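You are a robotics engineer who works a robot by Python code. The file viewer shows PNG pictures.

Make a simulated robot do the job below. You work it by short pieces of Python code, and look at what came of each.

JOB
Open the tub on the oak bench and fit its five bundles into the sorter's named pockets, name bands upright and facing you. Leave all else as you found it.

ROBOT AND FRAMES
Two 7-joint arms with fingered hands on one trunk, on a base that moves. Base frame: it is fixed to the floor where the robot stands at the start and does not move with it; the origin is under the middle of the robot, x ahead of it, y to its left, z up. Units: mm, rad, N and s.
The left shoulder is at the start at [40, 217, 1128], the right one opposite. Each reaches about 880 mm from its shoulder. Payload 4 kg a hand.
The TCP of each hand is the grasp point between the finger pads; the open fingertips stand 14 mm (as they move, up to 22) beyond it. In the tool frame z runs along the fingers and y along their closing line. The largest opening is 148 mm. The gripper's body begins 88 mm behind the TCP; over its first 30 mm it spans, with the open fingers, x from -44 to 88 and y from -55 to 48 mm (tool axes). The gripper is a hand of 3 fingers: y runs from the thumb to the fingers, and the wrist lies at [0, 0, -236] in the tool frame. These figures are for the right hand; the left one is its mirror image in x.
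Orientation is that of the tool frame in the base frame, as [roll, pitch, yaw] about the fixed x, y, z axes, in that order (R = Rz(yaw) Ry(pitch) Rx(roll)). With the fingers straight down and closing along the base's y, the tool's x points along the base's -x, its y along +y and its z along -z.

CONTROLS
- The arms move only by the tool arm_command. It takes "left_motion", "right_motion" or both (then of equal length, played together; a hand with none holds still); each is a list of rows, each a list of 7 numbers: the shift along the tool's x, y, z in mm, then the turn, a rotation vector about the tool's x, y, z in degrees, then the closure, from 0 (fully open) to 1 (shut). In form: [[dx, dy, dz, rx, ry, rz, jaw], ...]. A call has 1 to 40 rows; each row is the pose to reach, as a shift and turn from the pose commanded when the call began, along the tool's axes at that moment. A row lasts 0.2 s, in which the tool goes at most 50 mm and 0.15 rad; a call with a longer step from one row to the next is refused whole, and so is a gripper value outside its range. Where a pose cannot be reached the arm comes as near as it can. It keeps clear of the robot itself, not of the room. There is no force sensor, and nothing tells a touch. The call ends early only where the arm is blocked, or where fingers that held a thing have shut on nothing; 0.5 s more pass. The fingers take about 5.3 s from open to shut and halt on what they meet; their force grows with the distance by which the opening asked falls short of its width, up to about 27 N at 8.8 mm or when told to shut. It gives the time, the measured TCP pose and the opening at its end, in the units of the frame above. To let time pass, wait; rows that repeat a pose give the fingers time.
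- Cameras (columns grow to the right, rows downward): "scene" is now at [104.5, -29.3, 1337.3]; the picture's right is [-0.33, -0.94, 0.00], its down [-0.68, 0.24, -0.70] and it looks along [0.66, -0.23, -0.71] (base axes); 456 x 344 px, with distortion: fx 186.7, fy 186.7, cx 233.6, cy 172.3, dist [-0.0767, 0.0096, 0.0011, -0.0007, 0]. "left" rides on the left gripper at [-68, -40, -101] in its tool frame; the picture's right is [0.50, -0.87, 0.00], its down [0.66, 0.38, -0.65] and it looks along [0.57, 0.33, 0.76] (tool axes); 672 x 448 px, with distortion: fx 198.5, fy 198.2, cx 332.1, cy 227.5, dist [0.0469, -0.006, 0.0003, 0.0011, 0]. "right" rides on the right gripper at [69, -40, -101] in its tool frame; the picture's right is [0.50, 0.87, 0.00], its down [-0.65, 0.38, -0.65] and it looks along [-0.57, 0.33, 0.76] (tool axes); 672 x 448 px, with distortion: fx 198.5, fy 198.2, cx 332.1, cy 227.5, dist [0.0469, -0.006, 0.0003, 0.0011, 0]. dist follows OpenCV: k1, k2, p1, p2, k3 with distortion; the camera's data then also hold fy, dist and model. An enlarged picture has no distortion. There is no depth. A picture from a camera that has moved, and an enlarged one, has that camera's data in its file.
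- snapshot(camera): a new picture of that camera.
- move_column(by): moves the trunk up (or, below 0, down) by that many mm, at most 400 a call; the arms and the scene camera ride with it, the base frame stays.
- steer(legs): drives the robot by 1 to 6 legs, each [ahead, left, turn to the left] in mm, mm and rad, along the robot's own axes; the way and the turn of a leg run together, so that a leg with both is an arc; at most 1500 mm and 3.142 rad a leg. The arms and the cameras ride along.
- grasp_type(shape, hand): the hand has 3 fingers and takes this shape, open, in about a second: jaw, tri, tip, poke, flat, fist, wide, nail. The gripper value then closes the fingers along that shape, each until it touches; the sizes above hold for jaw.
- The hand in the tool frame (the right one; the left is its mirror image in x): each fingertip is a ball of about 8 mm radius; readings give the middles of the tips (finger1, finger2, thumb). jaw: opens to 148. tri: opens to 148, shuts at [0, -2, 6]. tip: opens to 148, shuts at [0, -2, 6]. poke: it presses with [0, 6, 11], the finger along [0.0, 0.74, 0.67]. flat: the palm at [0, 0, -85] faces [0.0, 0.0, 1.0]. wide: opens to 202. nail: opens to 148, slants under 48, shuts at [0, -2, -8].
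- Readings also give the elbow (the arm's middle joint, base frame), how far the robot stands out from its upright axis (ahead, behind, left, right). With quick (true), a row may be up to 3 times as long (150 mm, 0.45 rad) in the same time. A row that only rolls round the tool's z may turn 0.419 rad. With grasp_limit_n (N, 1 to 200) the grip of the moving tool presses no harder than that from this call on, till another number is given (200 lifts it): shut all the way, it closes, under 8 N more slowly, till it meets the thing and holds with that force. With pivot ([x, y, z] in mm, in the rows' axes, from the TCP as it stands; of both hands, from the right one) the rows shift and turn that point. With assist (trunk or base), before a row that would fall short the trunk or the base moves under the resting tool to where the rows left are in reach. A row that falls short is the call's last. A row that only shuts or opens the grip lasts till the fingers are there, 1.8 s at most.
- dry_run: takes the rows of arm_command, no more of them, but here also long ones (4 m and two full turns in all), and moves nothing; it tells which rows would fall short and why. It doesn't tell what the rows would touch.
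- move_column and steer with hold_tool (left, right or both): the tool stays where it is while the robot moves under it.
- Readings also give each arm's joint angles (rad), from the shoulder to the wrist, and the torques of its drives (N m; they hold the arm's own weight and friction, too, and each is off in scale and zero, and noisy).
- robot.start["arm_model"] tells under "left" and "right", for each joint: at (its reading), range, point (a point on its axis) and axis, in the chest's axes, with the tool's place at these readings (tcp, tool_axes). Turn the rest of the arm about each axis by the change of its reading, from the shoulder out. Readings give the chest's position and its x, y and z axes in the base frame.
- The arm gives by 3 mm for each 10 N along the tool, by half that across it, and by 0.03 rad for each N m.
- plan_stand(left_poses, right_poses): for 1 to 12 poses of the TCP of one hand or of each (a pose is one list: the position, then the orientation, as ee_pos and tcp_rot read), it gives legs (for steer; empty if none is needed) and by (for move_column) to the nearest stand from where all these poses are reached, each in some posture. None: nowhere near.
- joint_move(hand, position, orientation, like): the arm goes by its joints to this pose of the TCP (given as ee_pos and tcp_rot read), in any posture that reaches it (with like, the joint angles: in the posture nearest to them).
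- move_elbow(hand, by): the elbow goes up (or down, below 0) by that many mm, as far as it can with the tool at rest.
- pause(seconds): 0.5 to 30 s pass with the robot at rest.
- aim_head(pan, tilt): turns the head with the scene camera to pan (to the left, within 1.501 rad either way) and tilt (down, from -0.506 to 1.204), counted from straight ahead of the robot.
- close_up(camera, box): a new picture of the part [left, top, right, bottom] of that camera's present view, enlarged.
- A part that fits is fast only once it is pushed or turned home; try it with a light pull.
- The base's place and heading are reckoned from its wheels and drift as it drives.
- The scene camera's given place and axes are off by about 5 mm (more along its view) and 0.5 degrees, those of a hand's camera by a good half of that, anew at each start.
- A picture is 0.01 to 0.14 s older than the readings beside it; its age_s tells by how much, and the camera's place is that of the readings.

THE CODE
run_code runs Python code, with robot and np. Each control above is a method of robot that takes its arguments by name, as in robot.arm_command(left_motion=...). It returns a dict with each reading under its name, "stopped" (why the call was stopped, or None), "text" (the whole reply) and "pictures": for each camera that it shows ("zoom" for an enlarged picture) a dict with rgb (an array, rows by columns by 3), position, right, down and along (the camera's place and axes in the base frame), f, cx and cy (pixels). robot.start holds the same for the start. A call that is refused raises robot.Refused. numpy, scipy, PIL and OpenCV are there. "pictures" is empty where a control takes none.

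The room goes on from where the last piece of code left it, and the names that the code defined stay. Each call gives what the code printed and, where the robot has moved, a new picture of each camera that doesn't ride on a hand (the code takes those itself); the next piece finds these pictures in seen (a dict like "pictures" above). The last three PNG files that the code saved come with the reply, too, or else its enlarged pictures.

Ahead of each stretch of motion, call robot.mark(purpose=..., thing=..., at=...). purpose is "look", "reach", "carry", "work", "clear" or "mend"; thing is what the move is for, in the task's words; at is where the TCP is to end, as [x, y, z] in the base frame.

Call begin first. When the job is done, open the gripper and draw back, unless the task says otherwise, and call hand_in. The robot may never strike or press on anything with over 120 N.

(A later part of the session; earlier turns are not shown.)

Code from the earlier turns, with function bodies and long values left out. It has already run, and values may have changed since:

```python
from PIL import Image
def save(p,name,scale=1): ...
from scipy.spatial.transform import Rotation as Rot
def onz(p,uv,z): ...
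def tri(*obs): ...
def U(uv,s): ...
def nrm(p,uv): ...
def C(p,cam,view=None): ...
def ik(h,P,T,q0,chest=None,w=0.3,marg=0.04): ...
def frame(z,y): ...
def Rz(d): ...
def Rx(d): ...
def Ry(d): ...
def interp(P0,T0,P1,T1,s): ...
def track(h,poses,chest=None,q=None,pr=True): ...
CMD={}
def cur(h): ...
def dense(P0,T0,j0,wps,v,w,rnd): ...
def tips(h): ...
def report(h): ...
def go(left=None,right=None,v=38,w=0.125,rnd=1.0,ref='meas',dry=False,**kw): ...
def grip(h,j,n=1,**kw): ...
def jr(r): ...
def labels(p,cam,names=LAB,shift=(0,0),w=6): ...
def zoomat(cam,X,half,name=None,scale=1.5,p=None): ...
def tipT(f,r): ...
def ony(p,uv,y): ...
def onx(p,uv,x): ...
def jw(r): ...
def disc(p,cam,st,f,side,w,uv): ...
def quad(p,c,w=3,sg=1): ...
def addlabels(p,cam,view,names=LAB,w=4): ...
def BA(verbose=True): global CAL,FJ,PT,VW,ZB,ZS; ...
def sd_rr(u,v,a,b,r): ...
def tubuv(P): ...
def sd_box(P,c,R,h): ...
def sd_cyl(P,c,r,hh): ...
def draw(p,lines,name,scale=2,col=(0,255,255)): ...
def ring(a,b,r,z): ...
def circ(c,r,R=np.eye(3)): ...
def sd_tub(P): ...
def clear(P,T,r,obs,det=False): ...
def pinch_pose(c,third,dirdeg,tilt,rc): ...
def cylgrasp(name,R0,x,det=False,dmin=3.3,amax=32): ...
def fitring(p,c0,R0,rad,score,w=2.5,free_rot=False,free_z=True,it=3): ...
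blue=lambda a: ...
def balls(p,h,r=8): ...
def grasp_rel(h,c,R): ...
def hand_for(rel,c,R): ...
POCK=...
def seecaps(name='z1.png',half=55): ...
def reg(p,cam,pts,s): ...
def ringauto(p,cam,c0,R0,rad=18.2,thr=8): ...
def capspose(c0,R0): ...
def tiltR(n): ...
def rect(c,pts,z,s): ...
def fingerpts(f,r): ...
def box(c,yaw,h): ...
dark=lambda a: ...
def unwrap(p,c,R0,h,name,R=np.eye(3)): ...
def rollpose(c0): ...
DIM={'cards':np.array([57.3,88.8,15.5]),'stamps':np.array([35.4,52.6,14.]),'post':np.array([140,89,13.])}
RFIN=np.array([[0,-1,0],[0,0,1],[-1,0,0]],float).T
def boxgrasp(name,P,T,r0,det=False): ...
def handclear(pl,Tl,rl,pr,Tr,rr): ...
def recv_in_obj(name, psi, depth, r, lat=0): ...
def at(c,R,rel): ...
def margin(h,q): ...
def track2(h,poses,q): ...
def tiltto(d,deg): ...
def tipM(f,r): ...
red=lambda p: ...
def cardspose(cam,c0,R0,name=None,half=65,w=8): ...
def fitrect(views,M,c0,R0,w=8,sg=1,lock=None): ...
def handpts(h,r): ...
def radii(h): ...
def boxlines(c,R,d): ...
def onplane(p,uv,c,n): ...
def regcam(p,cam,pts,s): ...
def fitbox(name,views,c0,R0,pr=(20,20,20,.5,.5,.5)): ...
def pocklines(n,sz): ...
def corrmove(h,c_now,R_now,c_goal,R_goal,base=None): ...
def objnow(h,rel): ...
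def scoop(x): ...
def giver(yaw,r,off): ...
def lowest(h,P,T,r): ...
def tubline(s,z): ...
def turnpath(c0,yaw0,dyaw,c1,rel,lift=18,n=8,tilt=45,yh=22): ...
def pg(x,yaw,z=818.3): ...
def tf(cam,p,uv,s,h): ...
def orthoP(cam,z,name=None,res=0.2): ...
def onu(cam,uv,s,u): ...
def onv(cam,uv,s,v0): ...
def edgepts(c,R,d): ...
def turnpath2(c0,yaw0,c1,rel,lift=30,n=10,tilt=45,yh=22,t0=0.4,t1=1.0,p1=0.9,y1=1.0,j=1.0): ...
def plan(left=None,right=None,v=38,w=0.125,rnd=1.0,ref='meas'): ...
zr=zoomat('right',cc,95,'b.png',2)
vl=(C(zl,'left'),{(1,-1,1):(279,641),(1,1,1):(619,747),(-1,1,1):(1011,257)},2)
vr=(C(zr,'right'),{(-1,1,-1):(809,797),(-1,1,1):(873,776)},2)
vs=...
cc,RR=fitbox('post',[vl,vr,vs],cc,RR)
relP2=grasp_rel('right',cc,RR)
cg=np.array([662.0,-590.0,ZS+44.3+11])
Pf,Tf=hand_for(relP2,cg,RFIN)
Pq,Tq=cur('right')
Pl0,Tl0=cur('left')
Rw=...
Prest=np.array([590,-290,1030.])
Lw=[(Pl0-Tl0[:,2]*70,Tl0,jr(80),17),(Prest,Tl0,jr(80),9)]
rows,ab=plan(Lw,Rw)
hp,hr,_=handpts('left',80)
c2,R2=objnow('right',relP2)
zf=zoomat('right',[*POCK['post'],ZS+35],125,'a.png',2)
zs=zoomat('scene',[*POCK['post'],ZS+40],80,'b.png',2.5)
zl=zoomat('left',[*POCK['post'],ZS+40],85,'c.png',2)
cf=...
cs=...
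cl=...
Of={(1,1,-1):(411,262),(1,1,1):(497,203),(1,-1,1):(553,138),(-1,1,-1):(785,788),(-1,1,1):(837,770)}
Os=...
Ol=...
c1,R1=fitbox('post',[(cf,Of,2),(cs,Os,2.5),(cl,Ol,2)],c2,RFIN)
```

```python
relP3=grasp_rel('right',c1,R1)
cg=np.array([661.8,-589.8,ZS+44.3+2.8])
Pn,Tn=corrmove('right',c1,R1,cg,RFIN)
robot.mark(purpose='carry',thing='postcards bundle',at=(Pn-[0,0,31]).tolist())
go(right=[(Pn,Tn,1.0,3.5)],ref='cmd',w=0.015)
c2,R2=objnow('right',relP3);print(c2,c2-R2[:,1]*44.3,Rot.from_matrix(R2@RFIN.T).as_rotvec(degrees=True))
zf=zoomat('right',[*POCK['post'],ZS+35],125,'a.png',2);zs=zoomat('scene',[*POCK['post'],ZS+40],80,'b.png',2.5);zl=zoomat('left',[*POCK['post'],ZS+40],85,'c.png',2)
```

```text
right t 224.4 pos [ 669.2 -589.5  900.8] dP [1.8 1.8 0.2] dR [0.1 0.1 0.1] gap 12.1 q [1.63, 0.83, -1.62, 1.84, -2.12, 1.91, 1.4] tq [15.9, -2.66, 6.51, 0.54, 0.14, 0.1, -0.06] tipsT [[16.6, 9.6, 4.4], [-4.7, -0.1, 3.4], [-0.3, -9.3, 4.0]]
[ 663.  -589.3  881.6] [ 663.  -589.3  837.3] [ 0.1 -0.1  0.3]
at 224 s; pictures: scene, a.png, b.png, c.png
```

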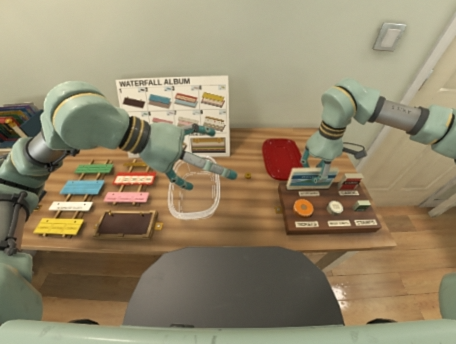

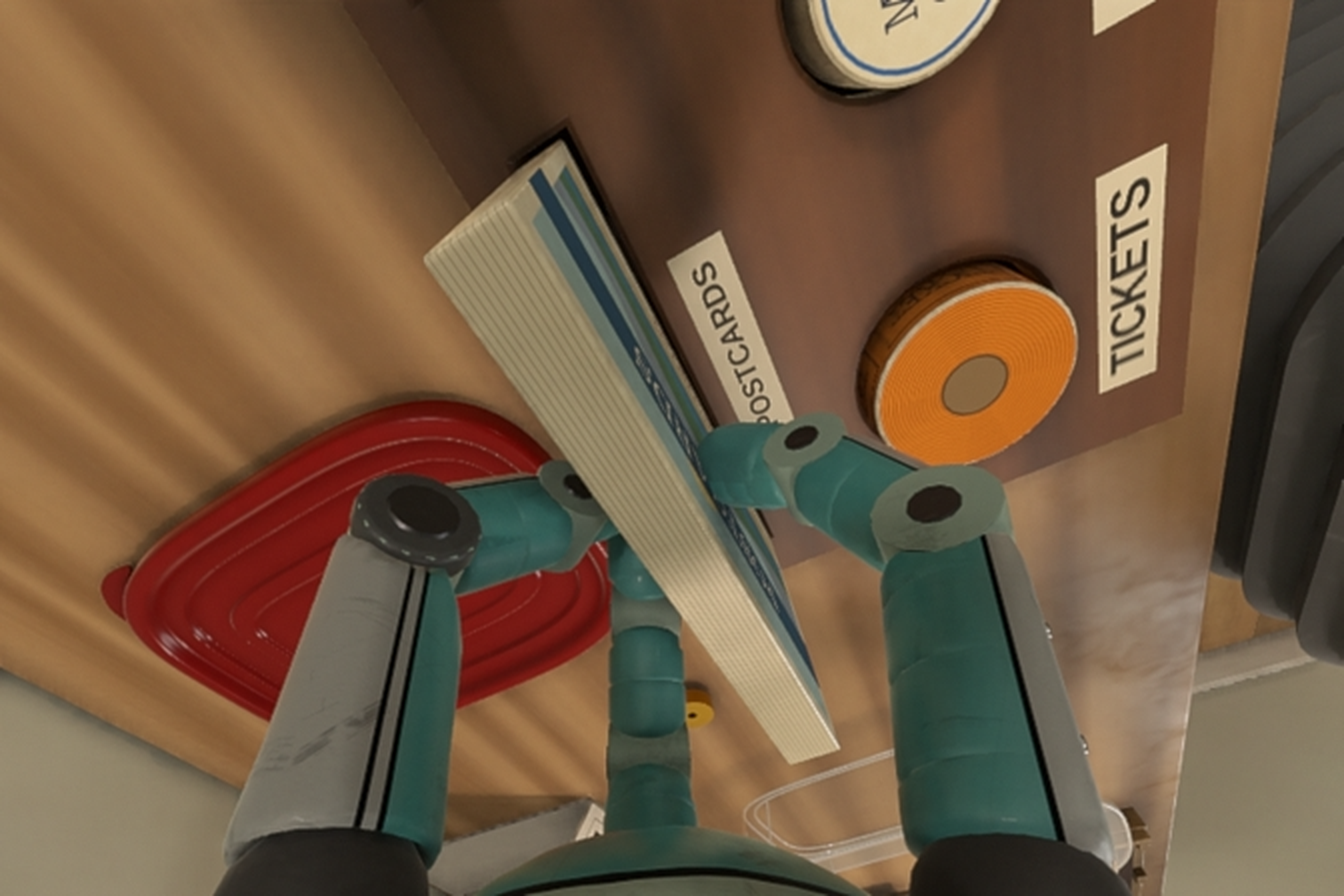

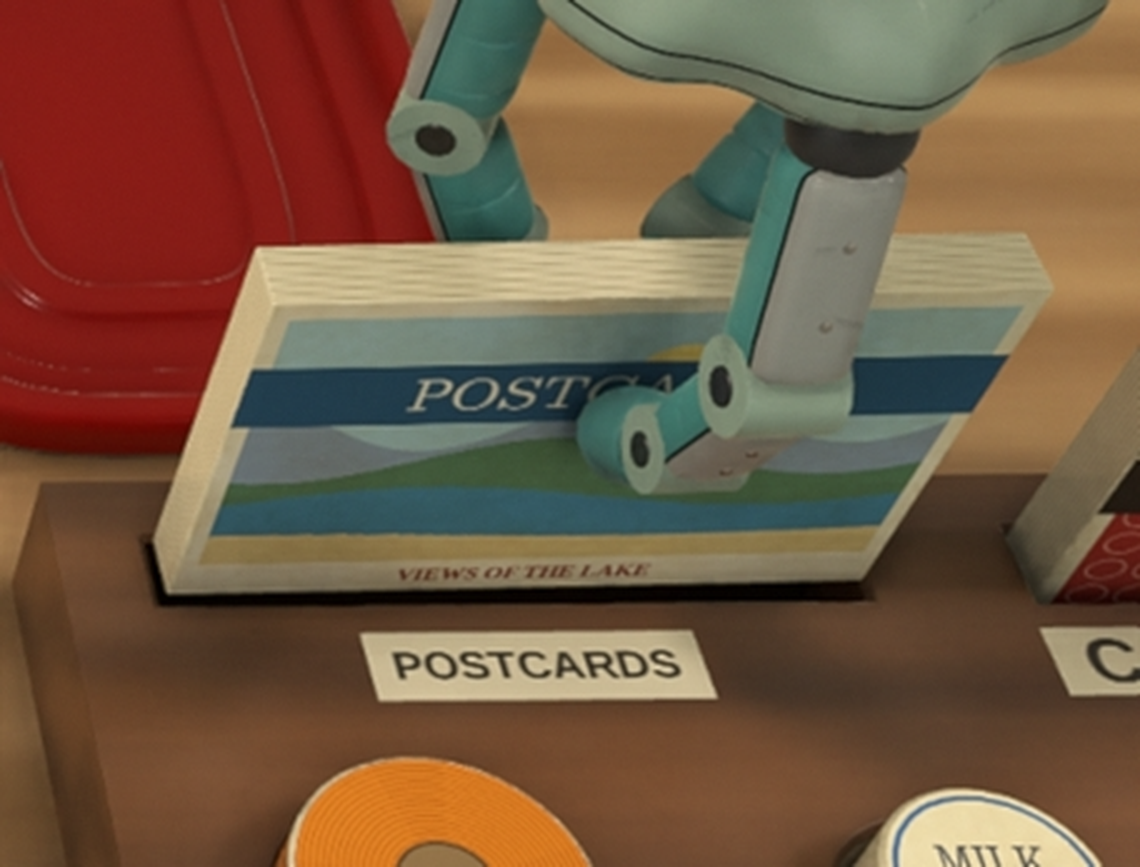

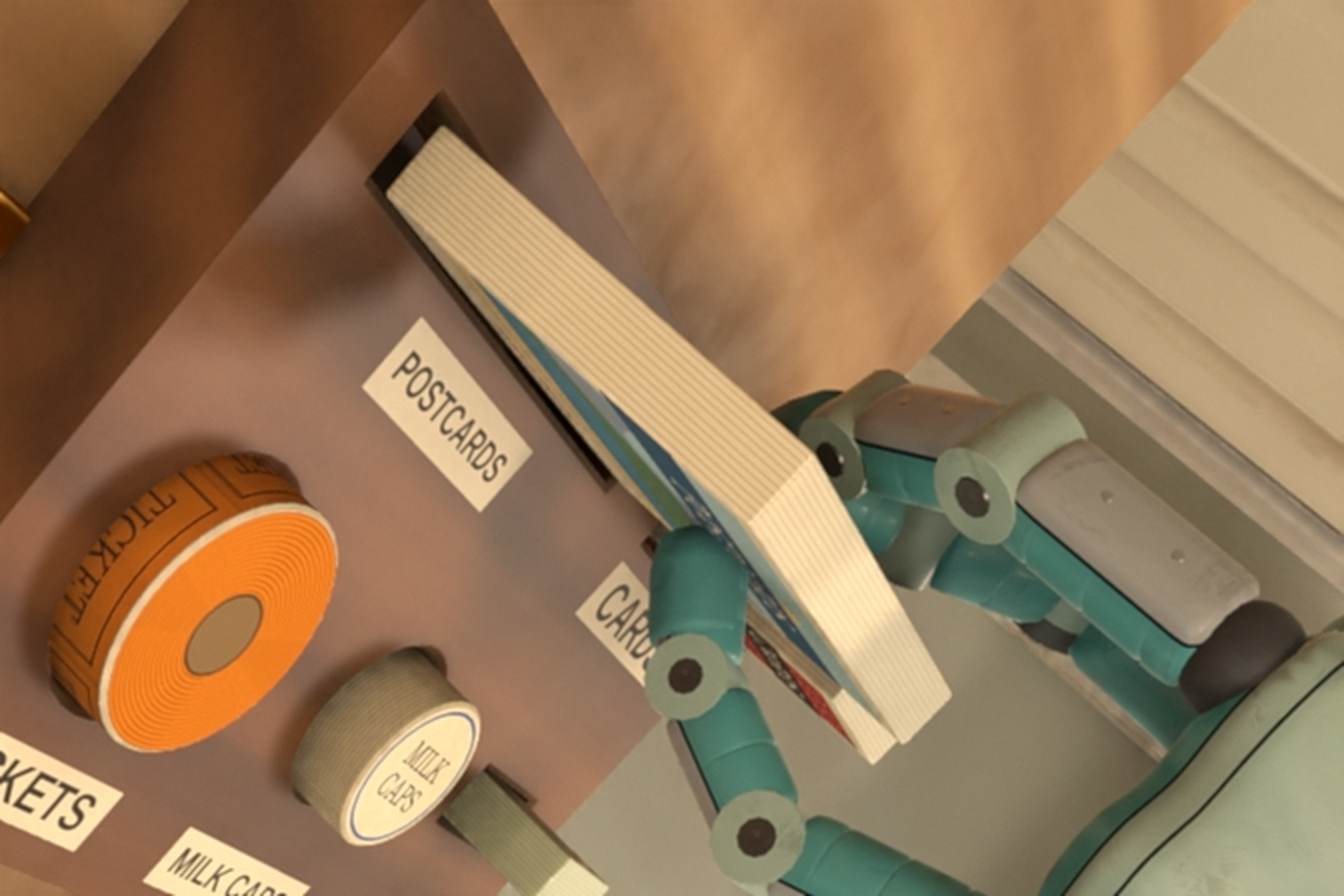

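```python
cf=regcam(zf,'right',dict(pcTR=(667,263),pcBR=(721,230),tiTR=(1095,179),tiBR=(1168,142),tiBL=(1156,371),tiTL=(1099,394),miTL=(1094,36)),2)
cs=regcam(zs,'scene',dict(pcTL=(359,632),pcTR=(693,630),pcBR=(718,698),pcBL=(379,701),caTL=(1039,627),caBL=(1072,696)),2.5)
cl=regcam(zl,'left',dict(pcTL=(422,317),pcBL=(361,387),pcBR=(480,513),pcTR=(533,452),caTL=(622,561),caBL=(574,613),tiTR=(124,794),tiBR=(73,854),miTL=(189,827)),2)
Of={(1,1,-1):(422,260),(1,1,1):(506,203),(1,-1,1):(562,138),(-1,1,-1):(790,766),(-1,1,1):(841,749)}
Os={(-1,1,-1):(257,247),(-1,1,1):(272,306),(1,1,-1):(1026,231),(1,1,1):(1054,290),(-1,-1,-1):(153,538),(-1,-1,1):(166,595),(1,-1,1):(860,582)}
Ol={(-1,-1,-1):(444,122),(-1,-1,1):(384,193),(-1,1,1):(749,523),(-1,1,-1):(812,453),(1,1,1):(902,746),(1,1,-1):(953,696)}
c1,R1=fitbox('post',[(cf,Of,2),(cs,Os,2.5),(cl,Ol,2)],c2,RFIN);print('bottom',c1-R1[:,1]*44.3,[c1-R1[:,1]*44.3+s*70*R1[:,0] for s in(-1,1)])
```

```text
reg rot [0.08, 0.09, 0.03] t [-0.1  0.7 -1.7] res 0.9
reg rot [0.03, 0.01, 0.08] t [ 0.1 -0.5 -0.3] res 0.7
reg rot [-0.12, -0.12, -0.05] t [ 0.5  1.6 -0.3] res 1.0
fitbox [ 661.5 -589.6  881. ] rot vs guess [ 0.  -0.2  0.8] res mm [0.8, 0.6, 0.7, 1.0, 0.4, 0.2, 0.7, 0.5, 0.5, 0.6, 0.5, 0.7, 1.0, 0.4, 0.4, 0.3, 0.7, 0.7]
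bottom [ 661.6 -589.6  836.7] [array([ 660.7, -519.6,  836.7]), array([ 662.6, -659.6,  836.7])]
at 224 s; pictures: none, as the robot has not moved
```

```python
relP3=grasp_rel('right',c1,R1)
cg=np.array([662.0,-589.7,ZS+44.3+1.3])
Pn,Tn=corrmove('right',c1,R1,cg,Rz(0.1)@RFIN)
robot.mark(purpose='carry',thing='postcards bundle',at=(Pn-[0,0,31]).tolist())
go(right=[(Pn,Tn,1.0,2),(Pn-[0,0,5],Tn,1.0,2.5),(Pn-[0,0,9],Tn,1.0,4)],ref='cmd',w=0.015,rnd=0.3)
dz=cur('right')[0][2]-CMD['right'][0][2];print('dz',dz)
zs=zoomat('scene',[*POCK['post'],ZS+40],80,'b.png',2);zl=zoomat('left',[*POCK['post'],ZS+40],85,'c.png',1.5)
```

```text
right t 226.0 pos [ 669.9 -590.2  891.8] dP [2.  1.2 1.8] dR [ 0.1 -0.   0. ] gap 12.3 q [1.61, 0.82, -1.62, 1.83, -2.13, 1.9, 1.42] tq [15.17, -2.0, 6.6, -0.03, 0.05, 0.02, -0.09] tipsT [[16.6, 9.6, 4.4], [-5.0, 1.0, 4.3], [-0.3, -9.3, 4.0]]
dz 1.7517891726183734
at 226 s; pictures: scene, b.png, c.png
```

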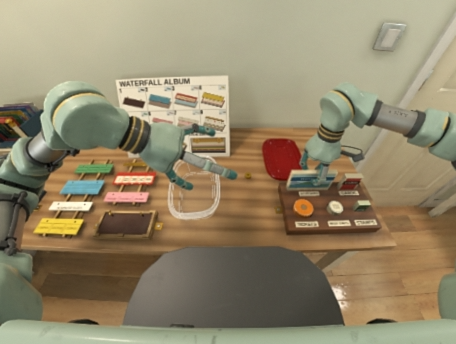

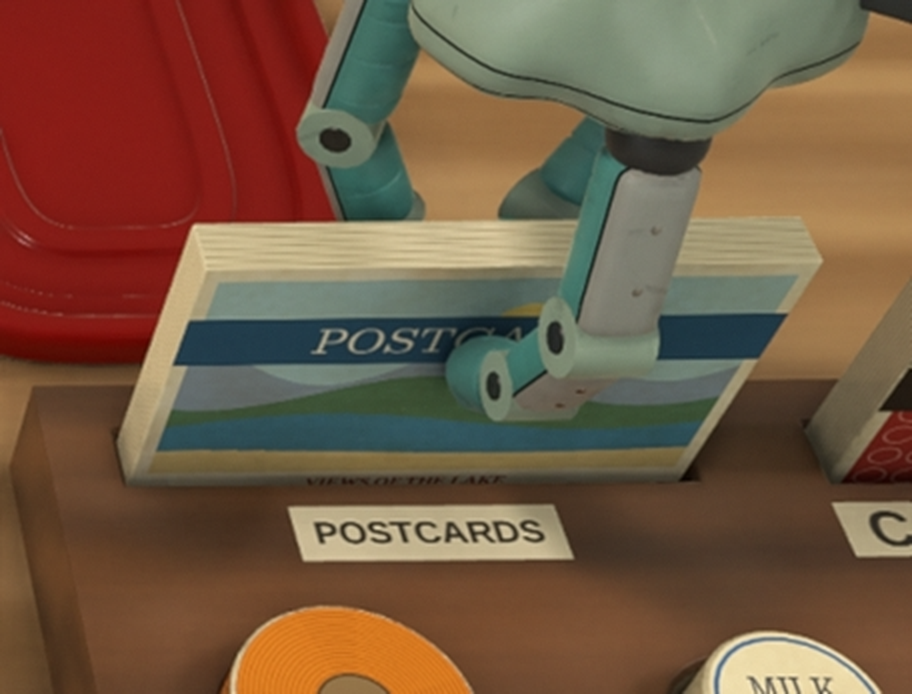

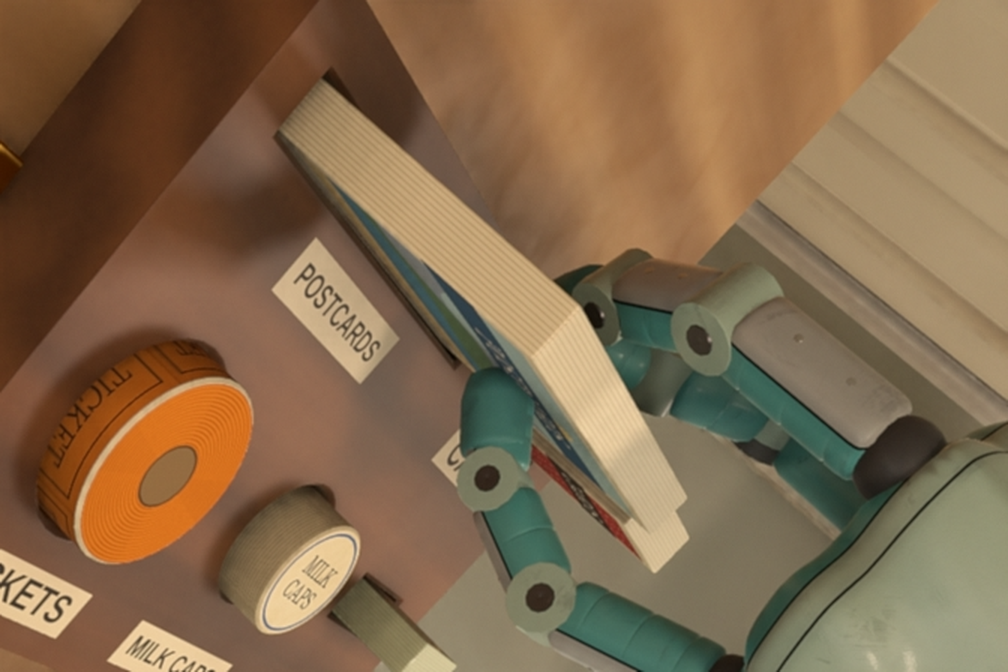

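```python
P,T=CMD['right']
go(right=[(P+[-0.5,0,-17],T,1.0,7),(P+[-0.5,0,-23.5],T,1.0,3.5)],ref='cmd',rnd=0.5)
c2,R2=objnow('right',relP3);print(c2,c2-R2[:,1]*44.3,Rot.from_matrix(R2@RFIN.T).as_rotvec(degrees=True))
zs=zoomat('scene',[*POCK['post'],ZS+40],80,'b.png',2);zl=zoomat('left',[*POCK['post'],ZS+40],85,'c.png',1.5)
```

```text
right t 227.7 pos [ 669.6 -590.3  870.5] dP [2.2 1.1 4. ] dR [ 0.1  0.  -0.1] gap 12.3 q [1.56, 0.82, -1.62, 1.83, -2.15, 1.86, 1.44] tq [13.18, -2.55, 5.1, 0.26, -0.06, -0.11, -0.08] tipsT [[16.4, 9.8, 4.8], [-5.0, 1.0, 4.3], [-0.3, -9.3, 4.0]]
[ 661.8 -590.3  850.7] [ 661.9 -590.3  806.4] [-0.  -0.1 -0.1]
at 228 s; pictures: scene, b.png, c.png
```

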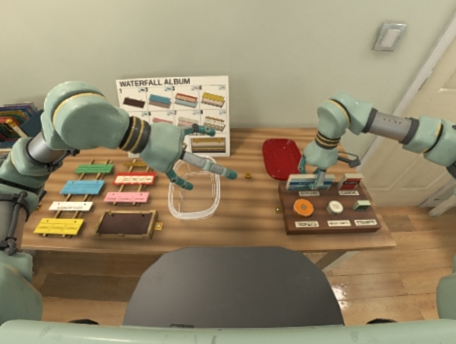

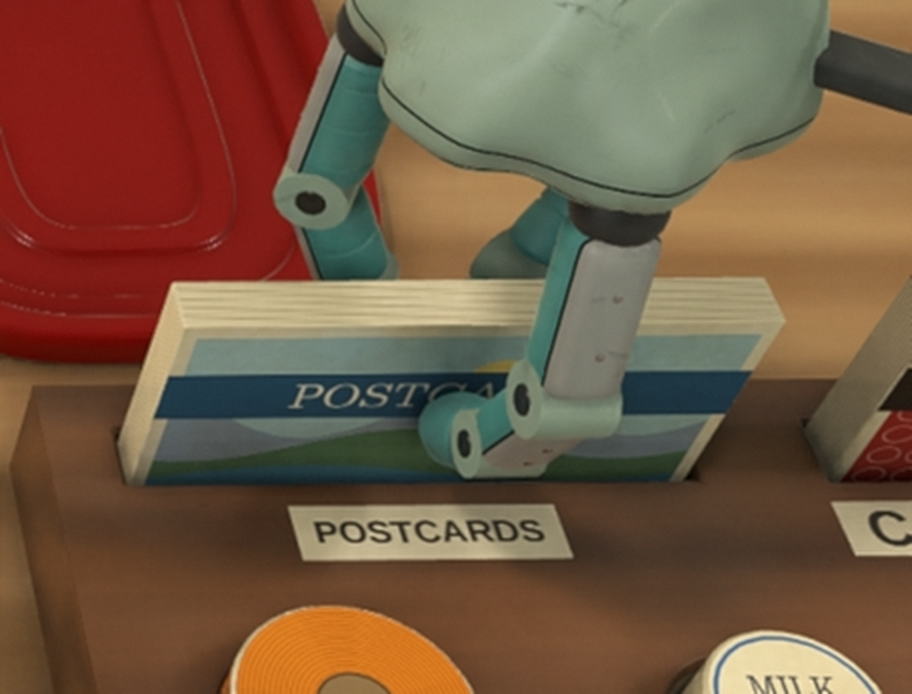

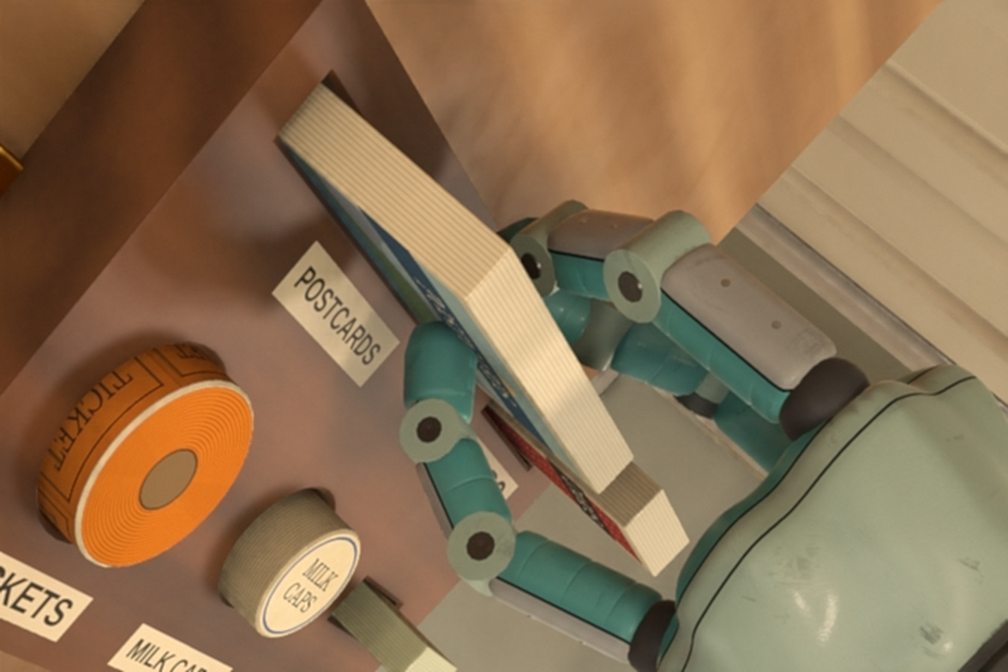

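```python
Pend=np.array([600,-640,1060.])
robot.mark(purpose='clear',thing='postcards bundle',at=Pend.tolist())
grip('right',jr(31),2,grasp_limit_n=4);print(radii('right'))
if min(radii('right').values())>27:
    Pc,Tc=cur('right');Rw=[(Pc+[0,0,65],Tc,jr(40),22),(Pend,Tc,jr(70))]
    d=go(right=Rw,dry=True)
    if 'every row is in reach' in d['text']: go(right=Rw)
zs=zoomat('scene',[610,-640,ZS+20],135,'a.png',2.5);zl=zoomat('left',[610,-620,ZS+20],130,'b.png',2);zt3=zoomat('scene',[680,-90,820],260,'c.png',2.5)
```

```text
right t 229.3 pos [ 668.8 -588.5  867.8] dP [1.4 2.9 1.3] dR [-0. -0. -0.] gap 46.9 q [1.56, 0.82, -1.63, 1.83, -2.15, 1.85, 1.44] tq [15.38, -1.86, 6.34, 0.52, 0.05, 0.07, -0.04] tipsT [[27.1, 14.8, 5.9], [-26.9, 15.2, 6.0], [0.1, -30.3, 5.4]]
{'A': 30.86928844255829, 'B': 30.8960833618014, 'T': 30.3}
16 rows: every row is in reach
right fingertips at the last pose, as now bent (base frame): [[569.0, -643.0, 1055.0], [616.0, -615.0, 1053.0], [616.0, -669.0, 1053.0]]
right t 233.1 pos [ 601.2 -641.5 1058.3] dP [ 1.2 -1.5 -1.7] dR [ 0. -0.  0.] gap 123.5 q [2.03, 0.99, -1.61, 1.95, -2.01, 2.28, 1.19] tq [12.49, -6.26, 5.29, -1.37, -0.03, 0.15, -0.07] tipsT [[60.8, 34.9, 7.3], [-60.3, 35.2, 5.1], [0.5, -70.3, 6.6]]
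at 233 s; pictures: scene, a.png, b.png, c.png
```

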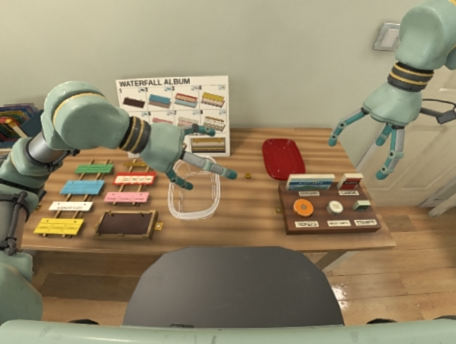

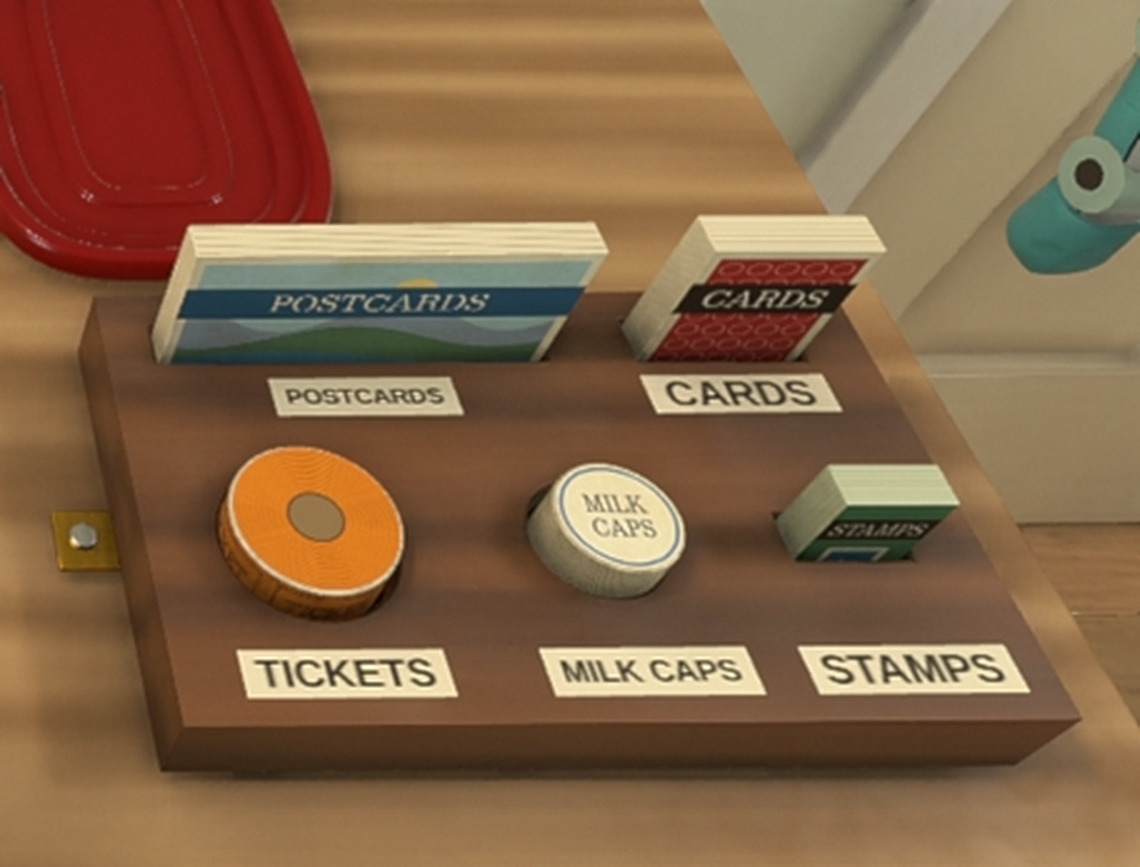

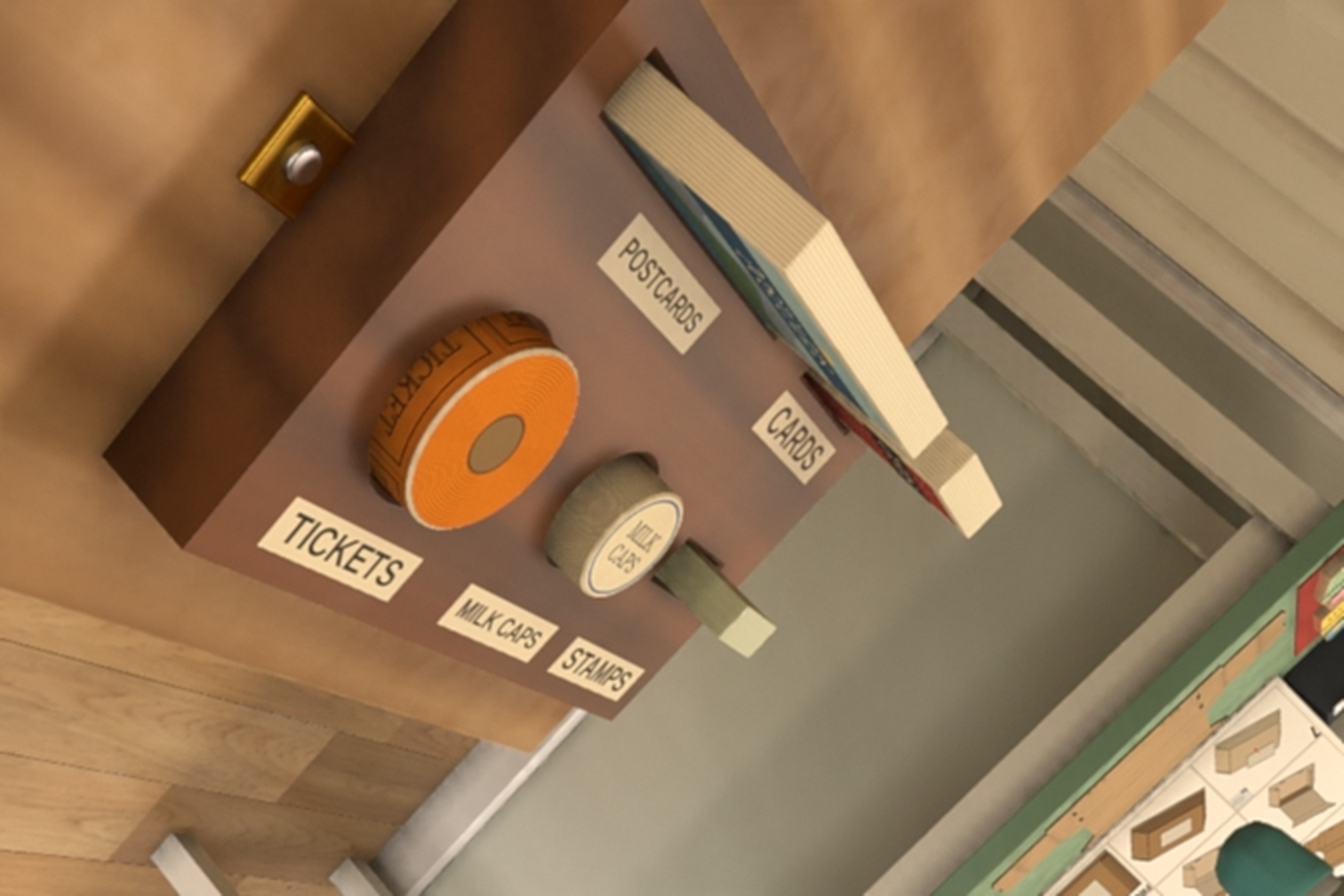

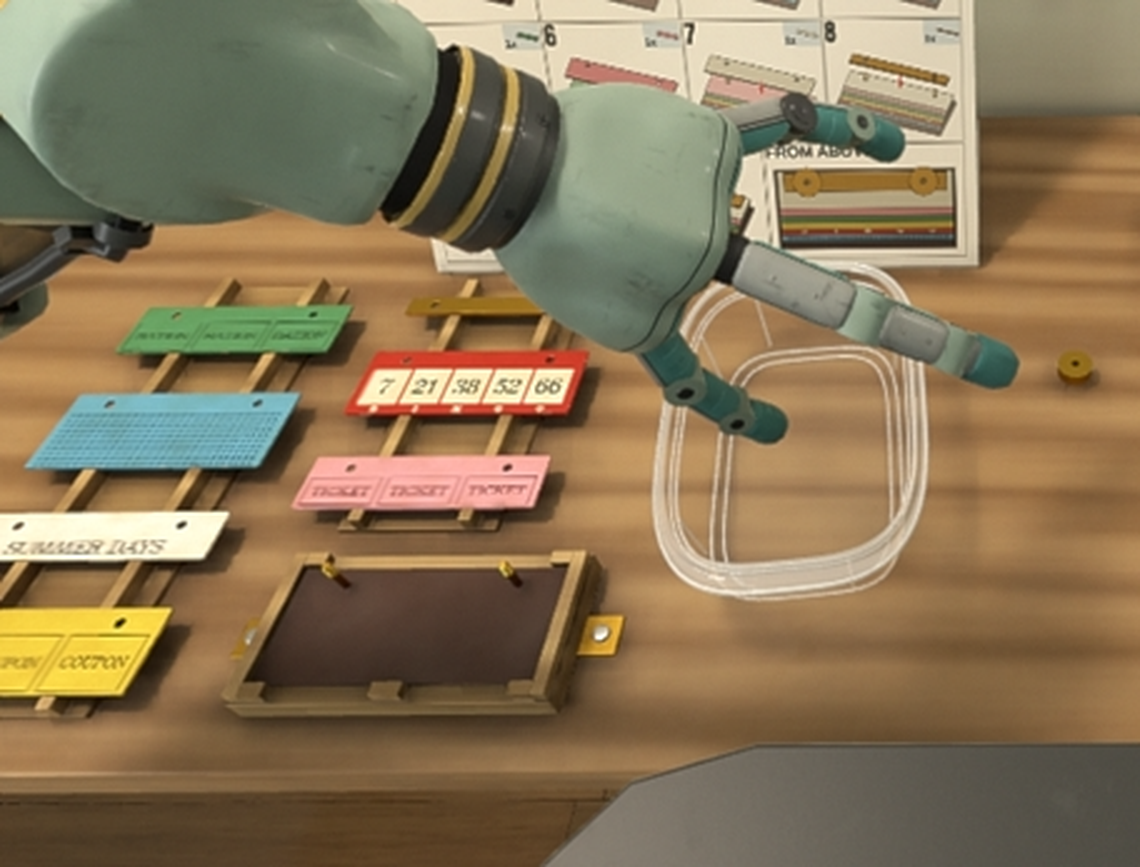

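```python
cs=regcam(zs,'scene',dict(pcTL=(266,378),pcTR=(452,377),tiTL=(236,650),tiBR=(459,696),stTL=(797,645),stBR=(1031,692),caBR=(843,411)),2.5)
cl=regcam(zl,'left',dict(pcTL=(639,211),pcBL=(597,264),pcBR=(683,355),tiTL=(299,496),tiBL=(257,545),tiBR=(386,602),stTR=(645,673),caBR=(806,485)),2)
for n,a,b in [('post TL front',(198,259),(784,270)),('post TR front',(610,254),(913,462)),('cards TR front',(888,251),(969,540)),('stamps TR front',(960,505),(748,659))]:
    print(n,tri((cs,U(a,2.5)),(cl,U(b,2))))
c3=C(zt3,'scene');print('nut',onz(c3,U((1075,364),2.5),810))
z1=zoomat('scene',[579,-600,842],60,'a.png',2.5)
pr=robot.snapshot(camera='right')['pictures']['right'];save(pr,'b.png',2)
ps=robot.snapshot(camera='scene')['pictures']['scene']
Image.fromarray(np.hstack([robot.start['pictures']['scene']['rgb'],ps['rgb']])).resize((1824,688),Image.LANCZOS).save('c.png')
```

```text
reg rot [0.05, -0.02, 0.0] t [-0.3 -0.2 -0.3] res 1.3
reg rot [0.06, -0.1, -0.0] t [0.4 0.4 0.8] res 1.4
post TL front (array([ 654.2, -519.9,  893.9]), [0.4, 0.4])
post TR front (array([ 653.3, -659.3,  894.9]), [0.1, 0.1])
cards TR front (array([ 653.7, -754. ,  894.7]), [0.1, 0.1])
stamps TR front (array([ 571.6, -752.5,  866.3]), [0.1, 0.1])
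nut [ 740.5 -398.1  810. ]
at 233 s; pictures: a.png, b.png, c.png
```

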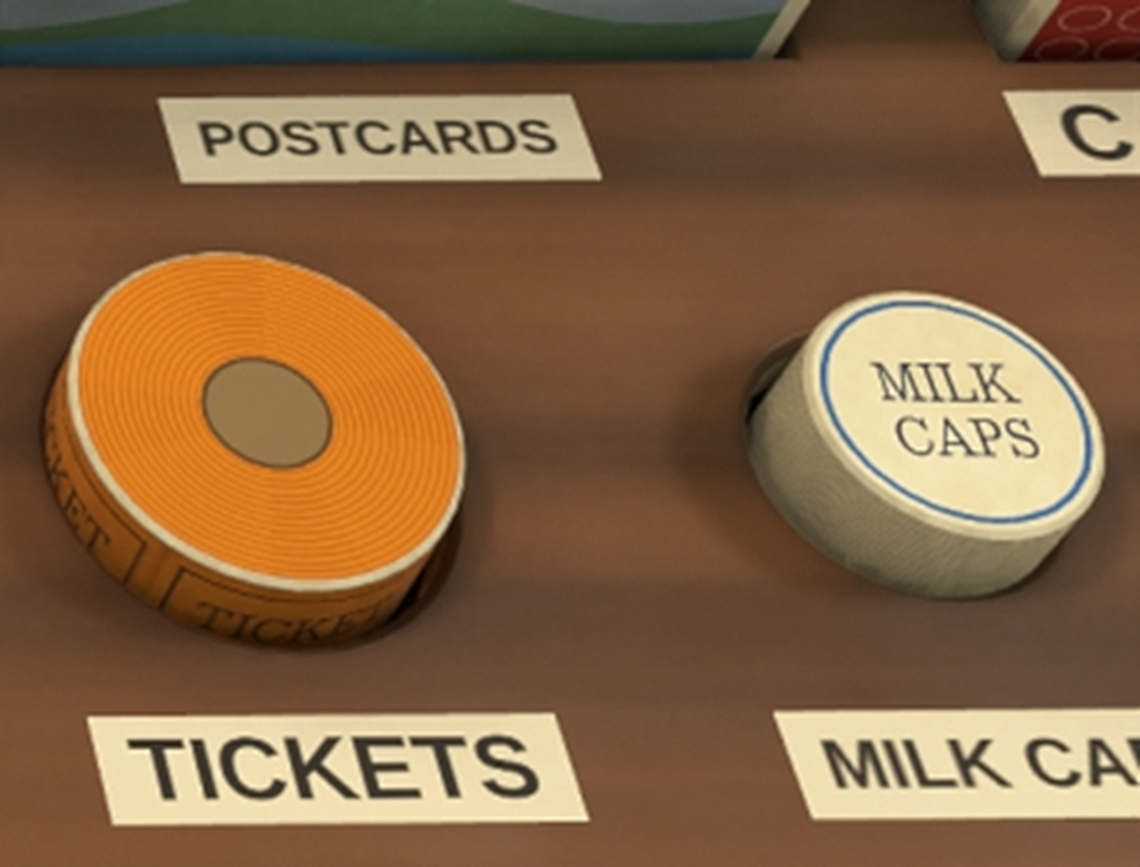

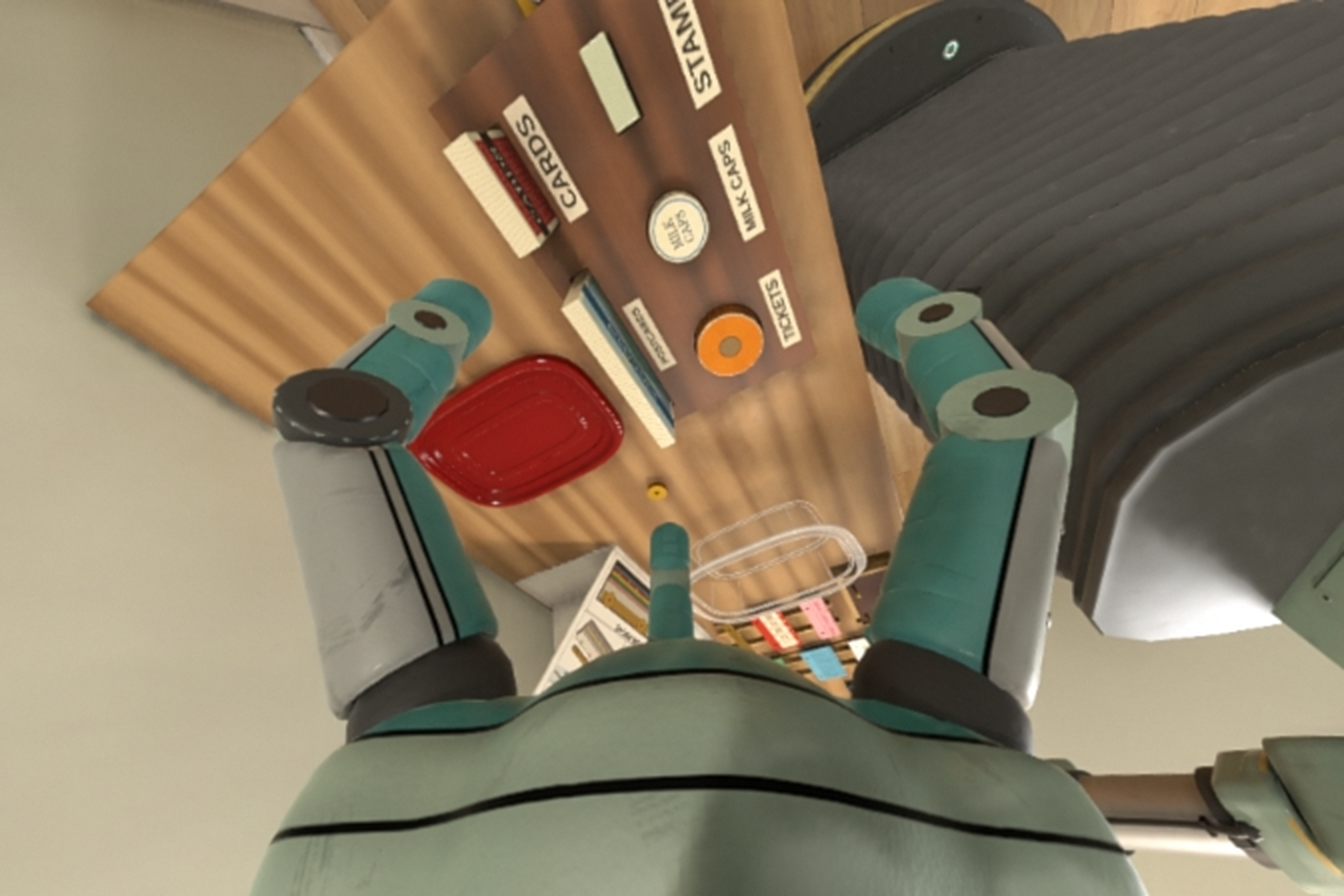

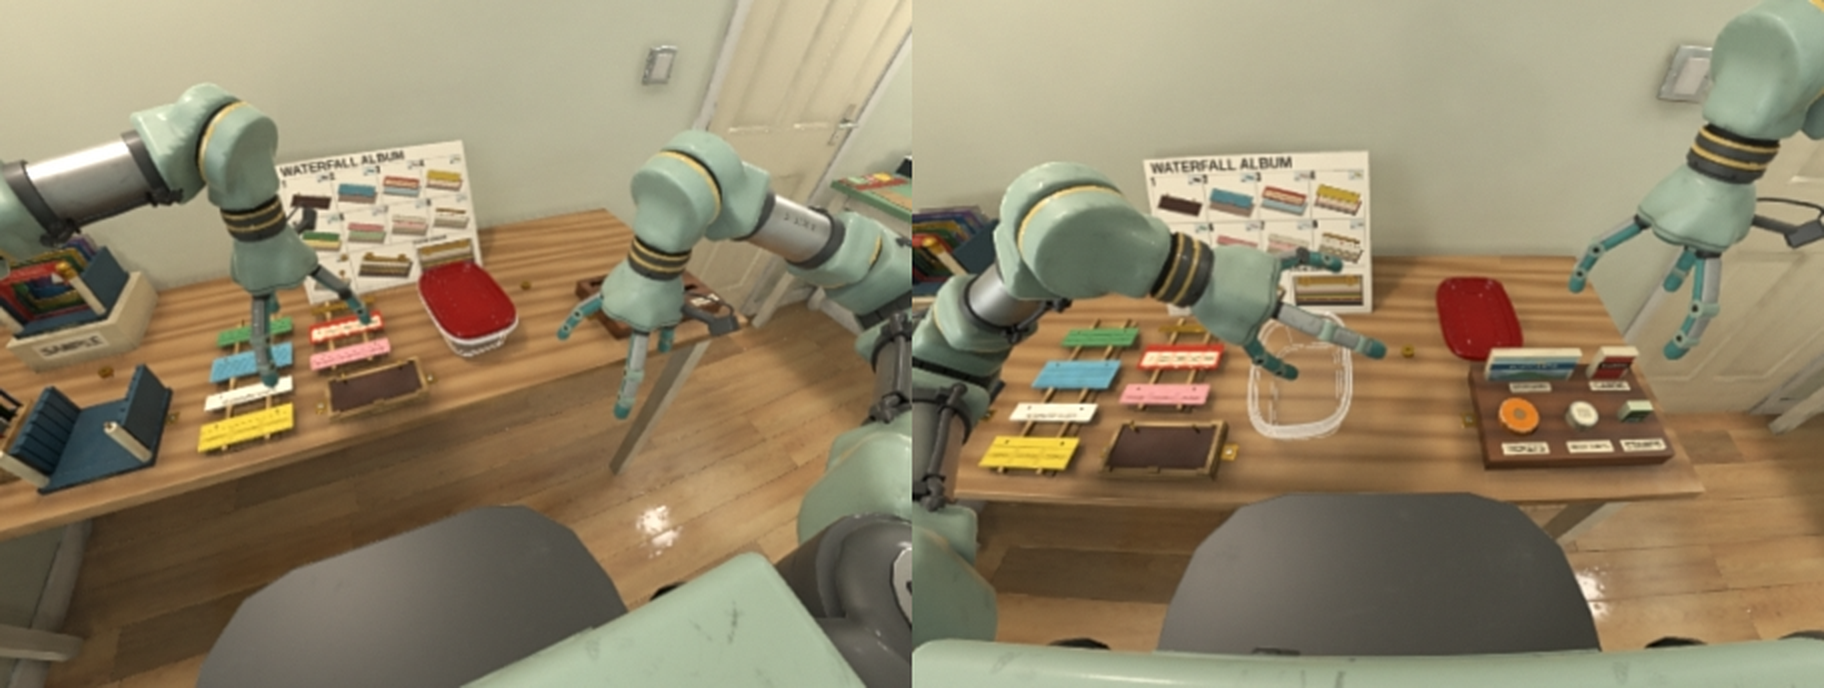

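Request:
hand_in()

```text
Handed in.
```

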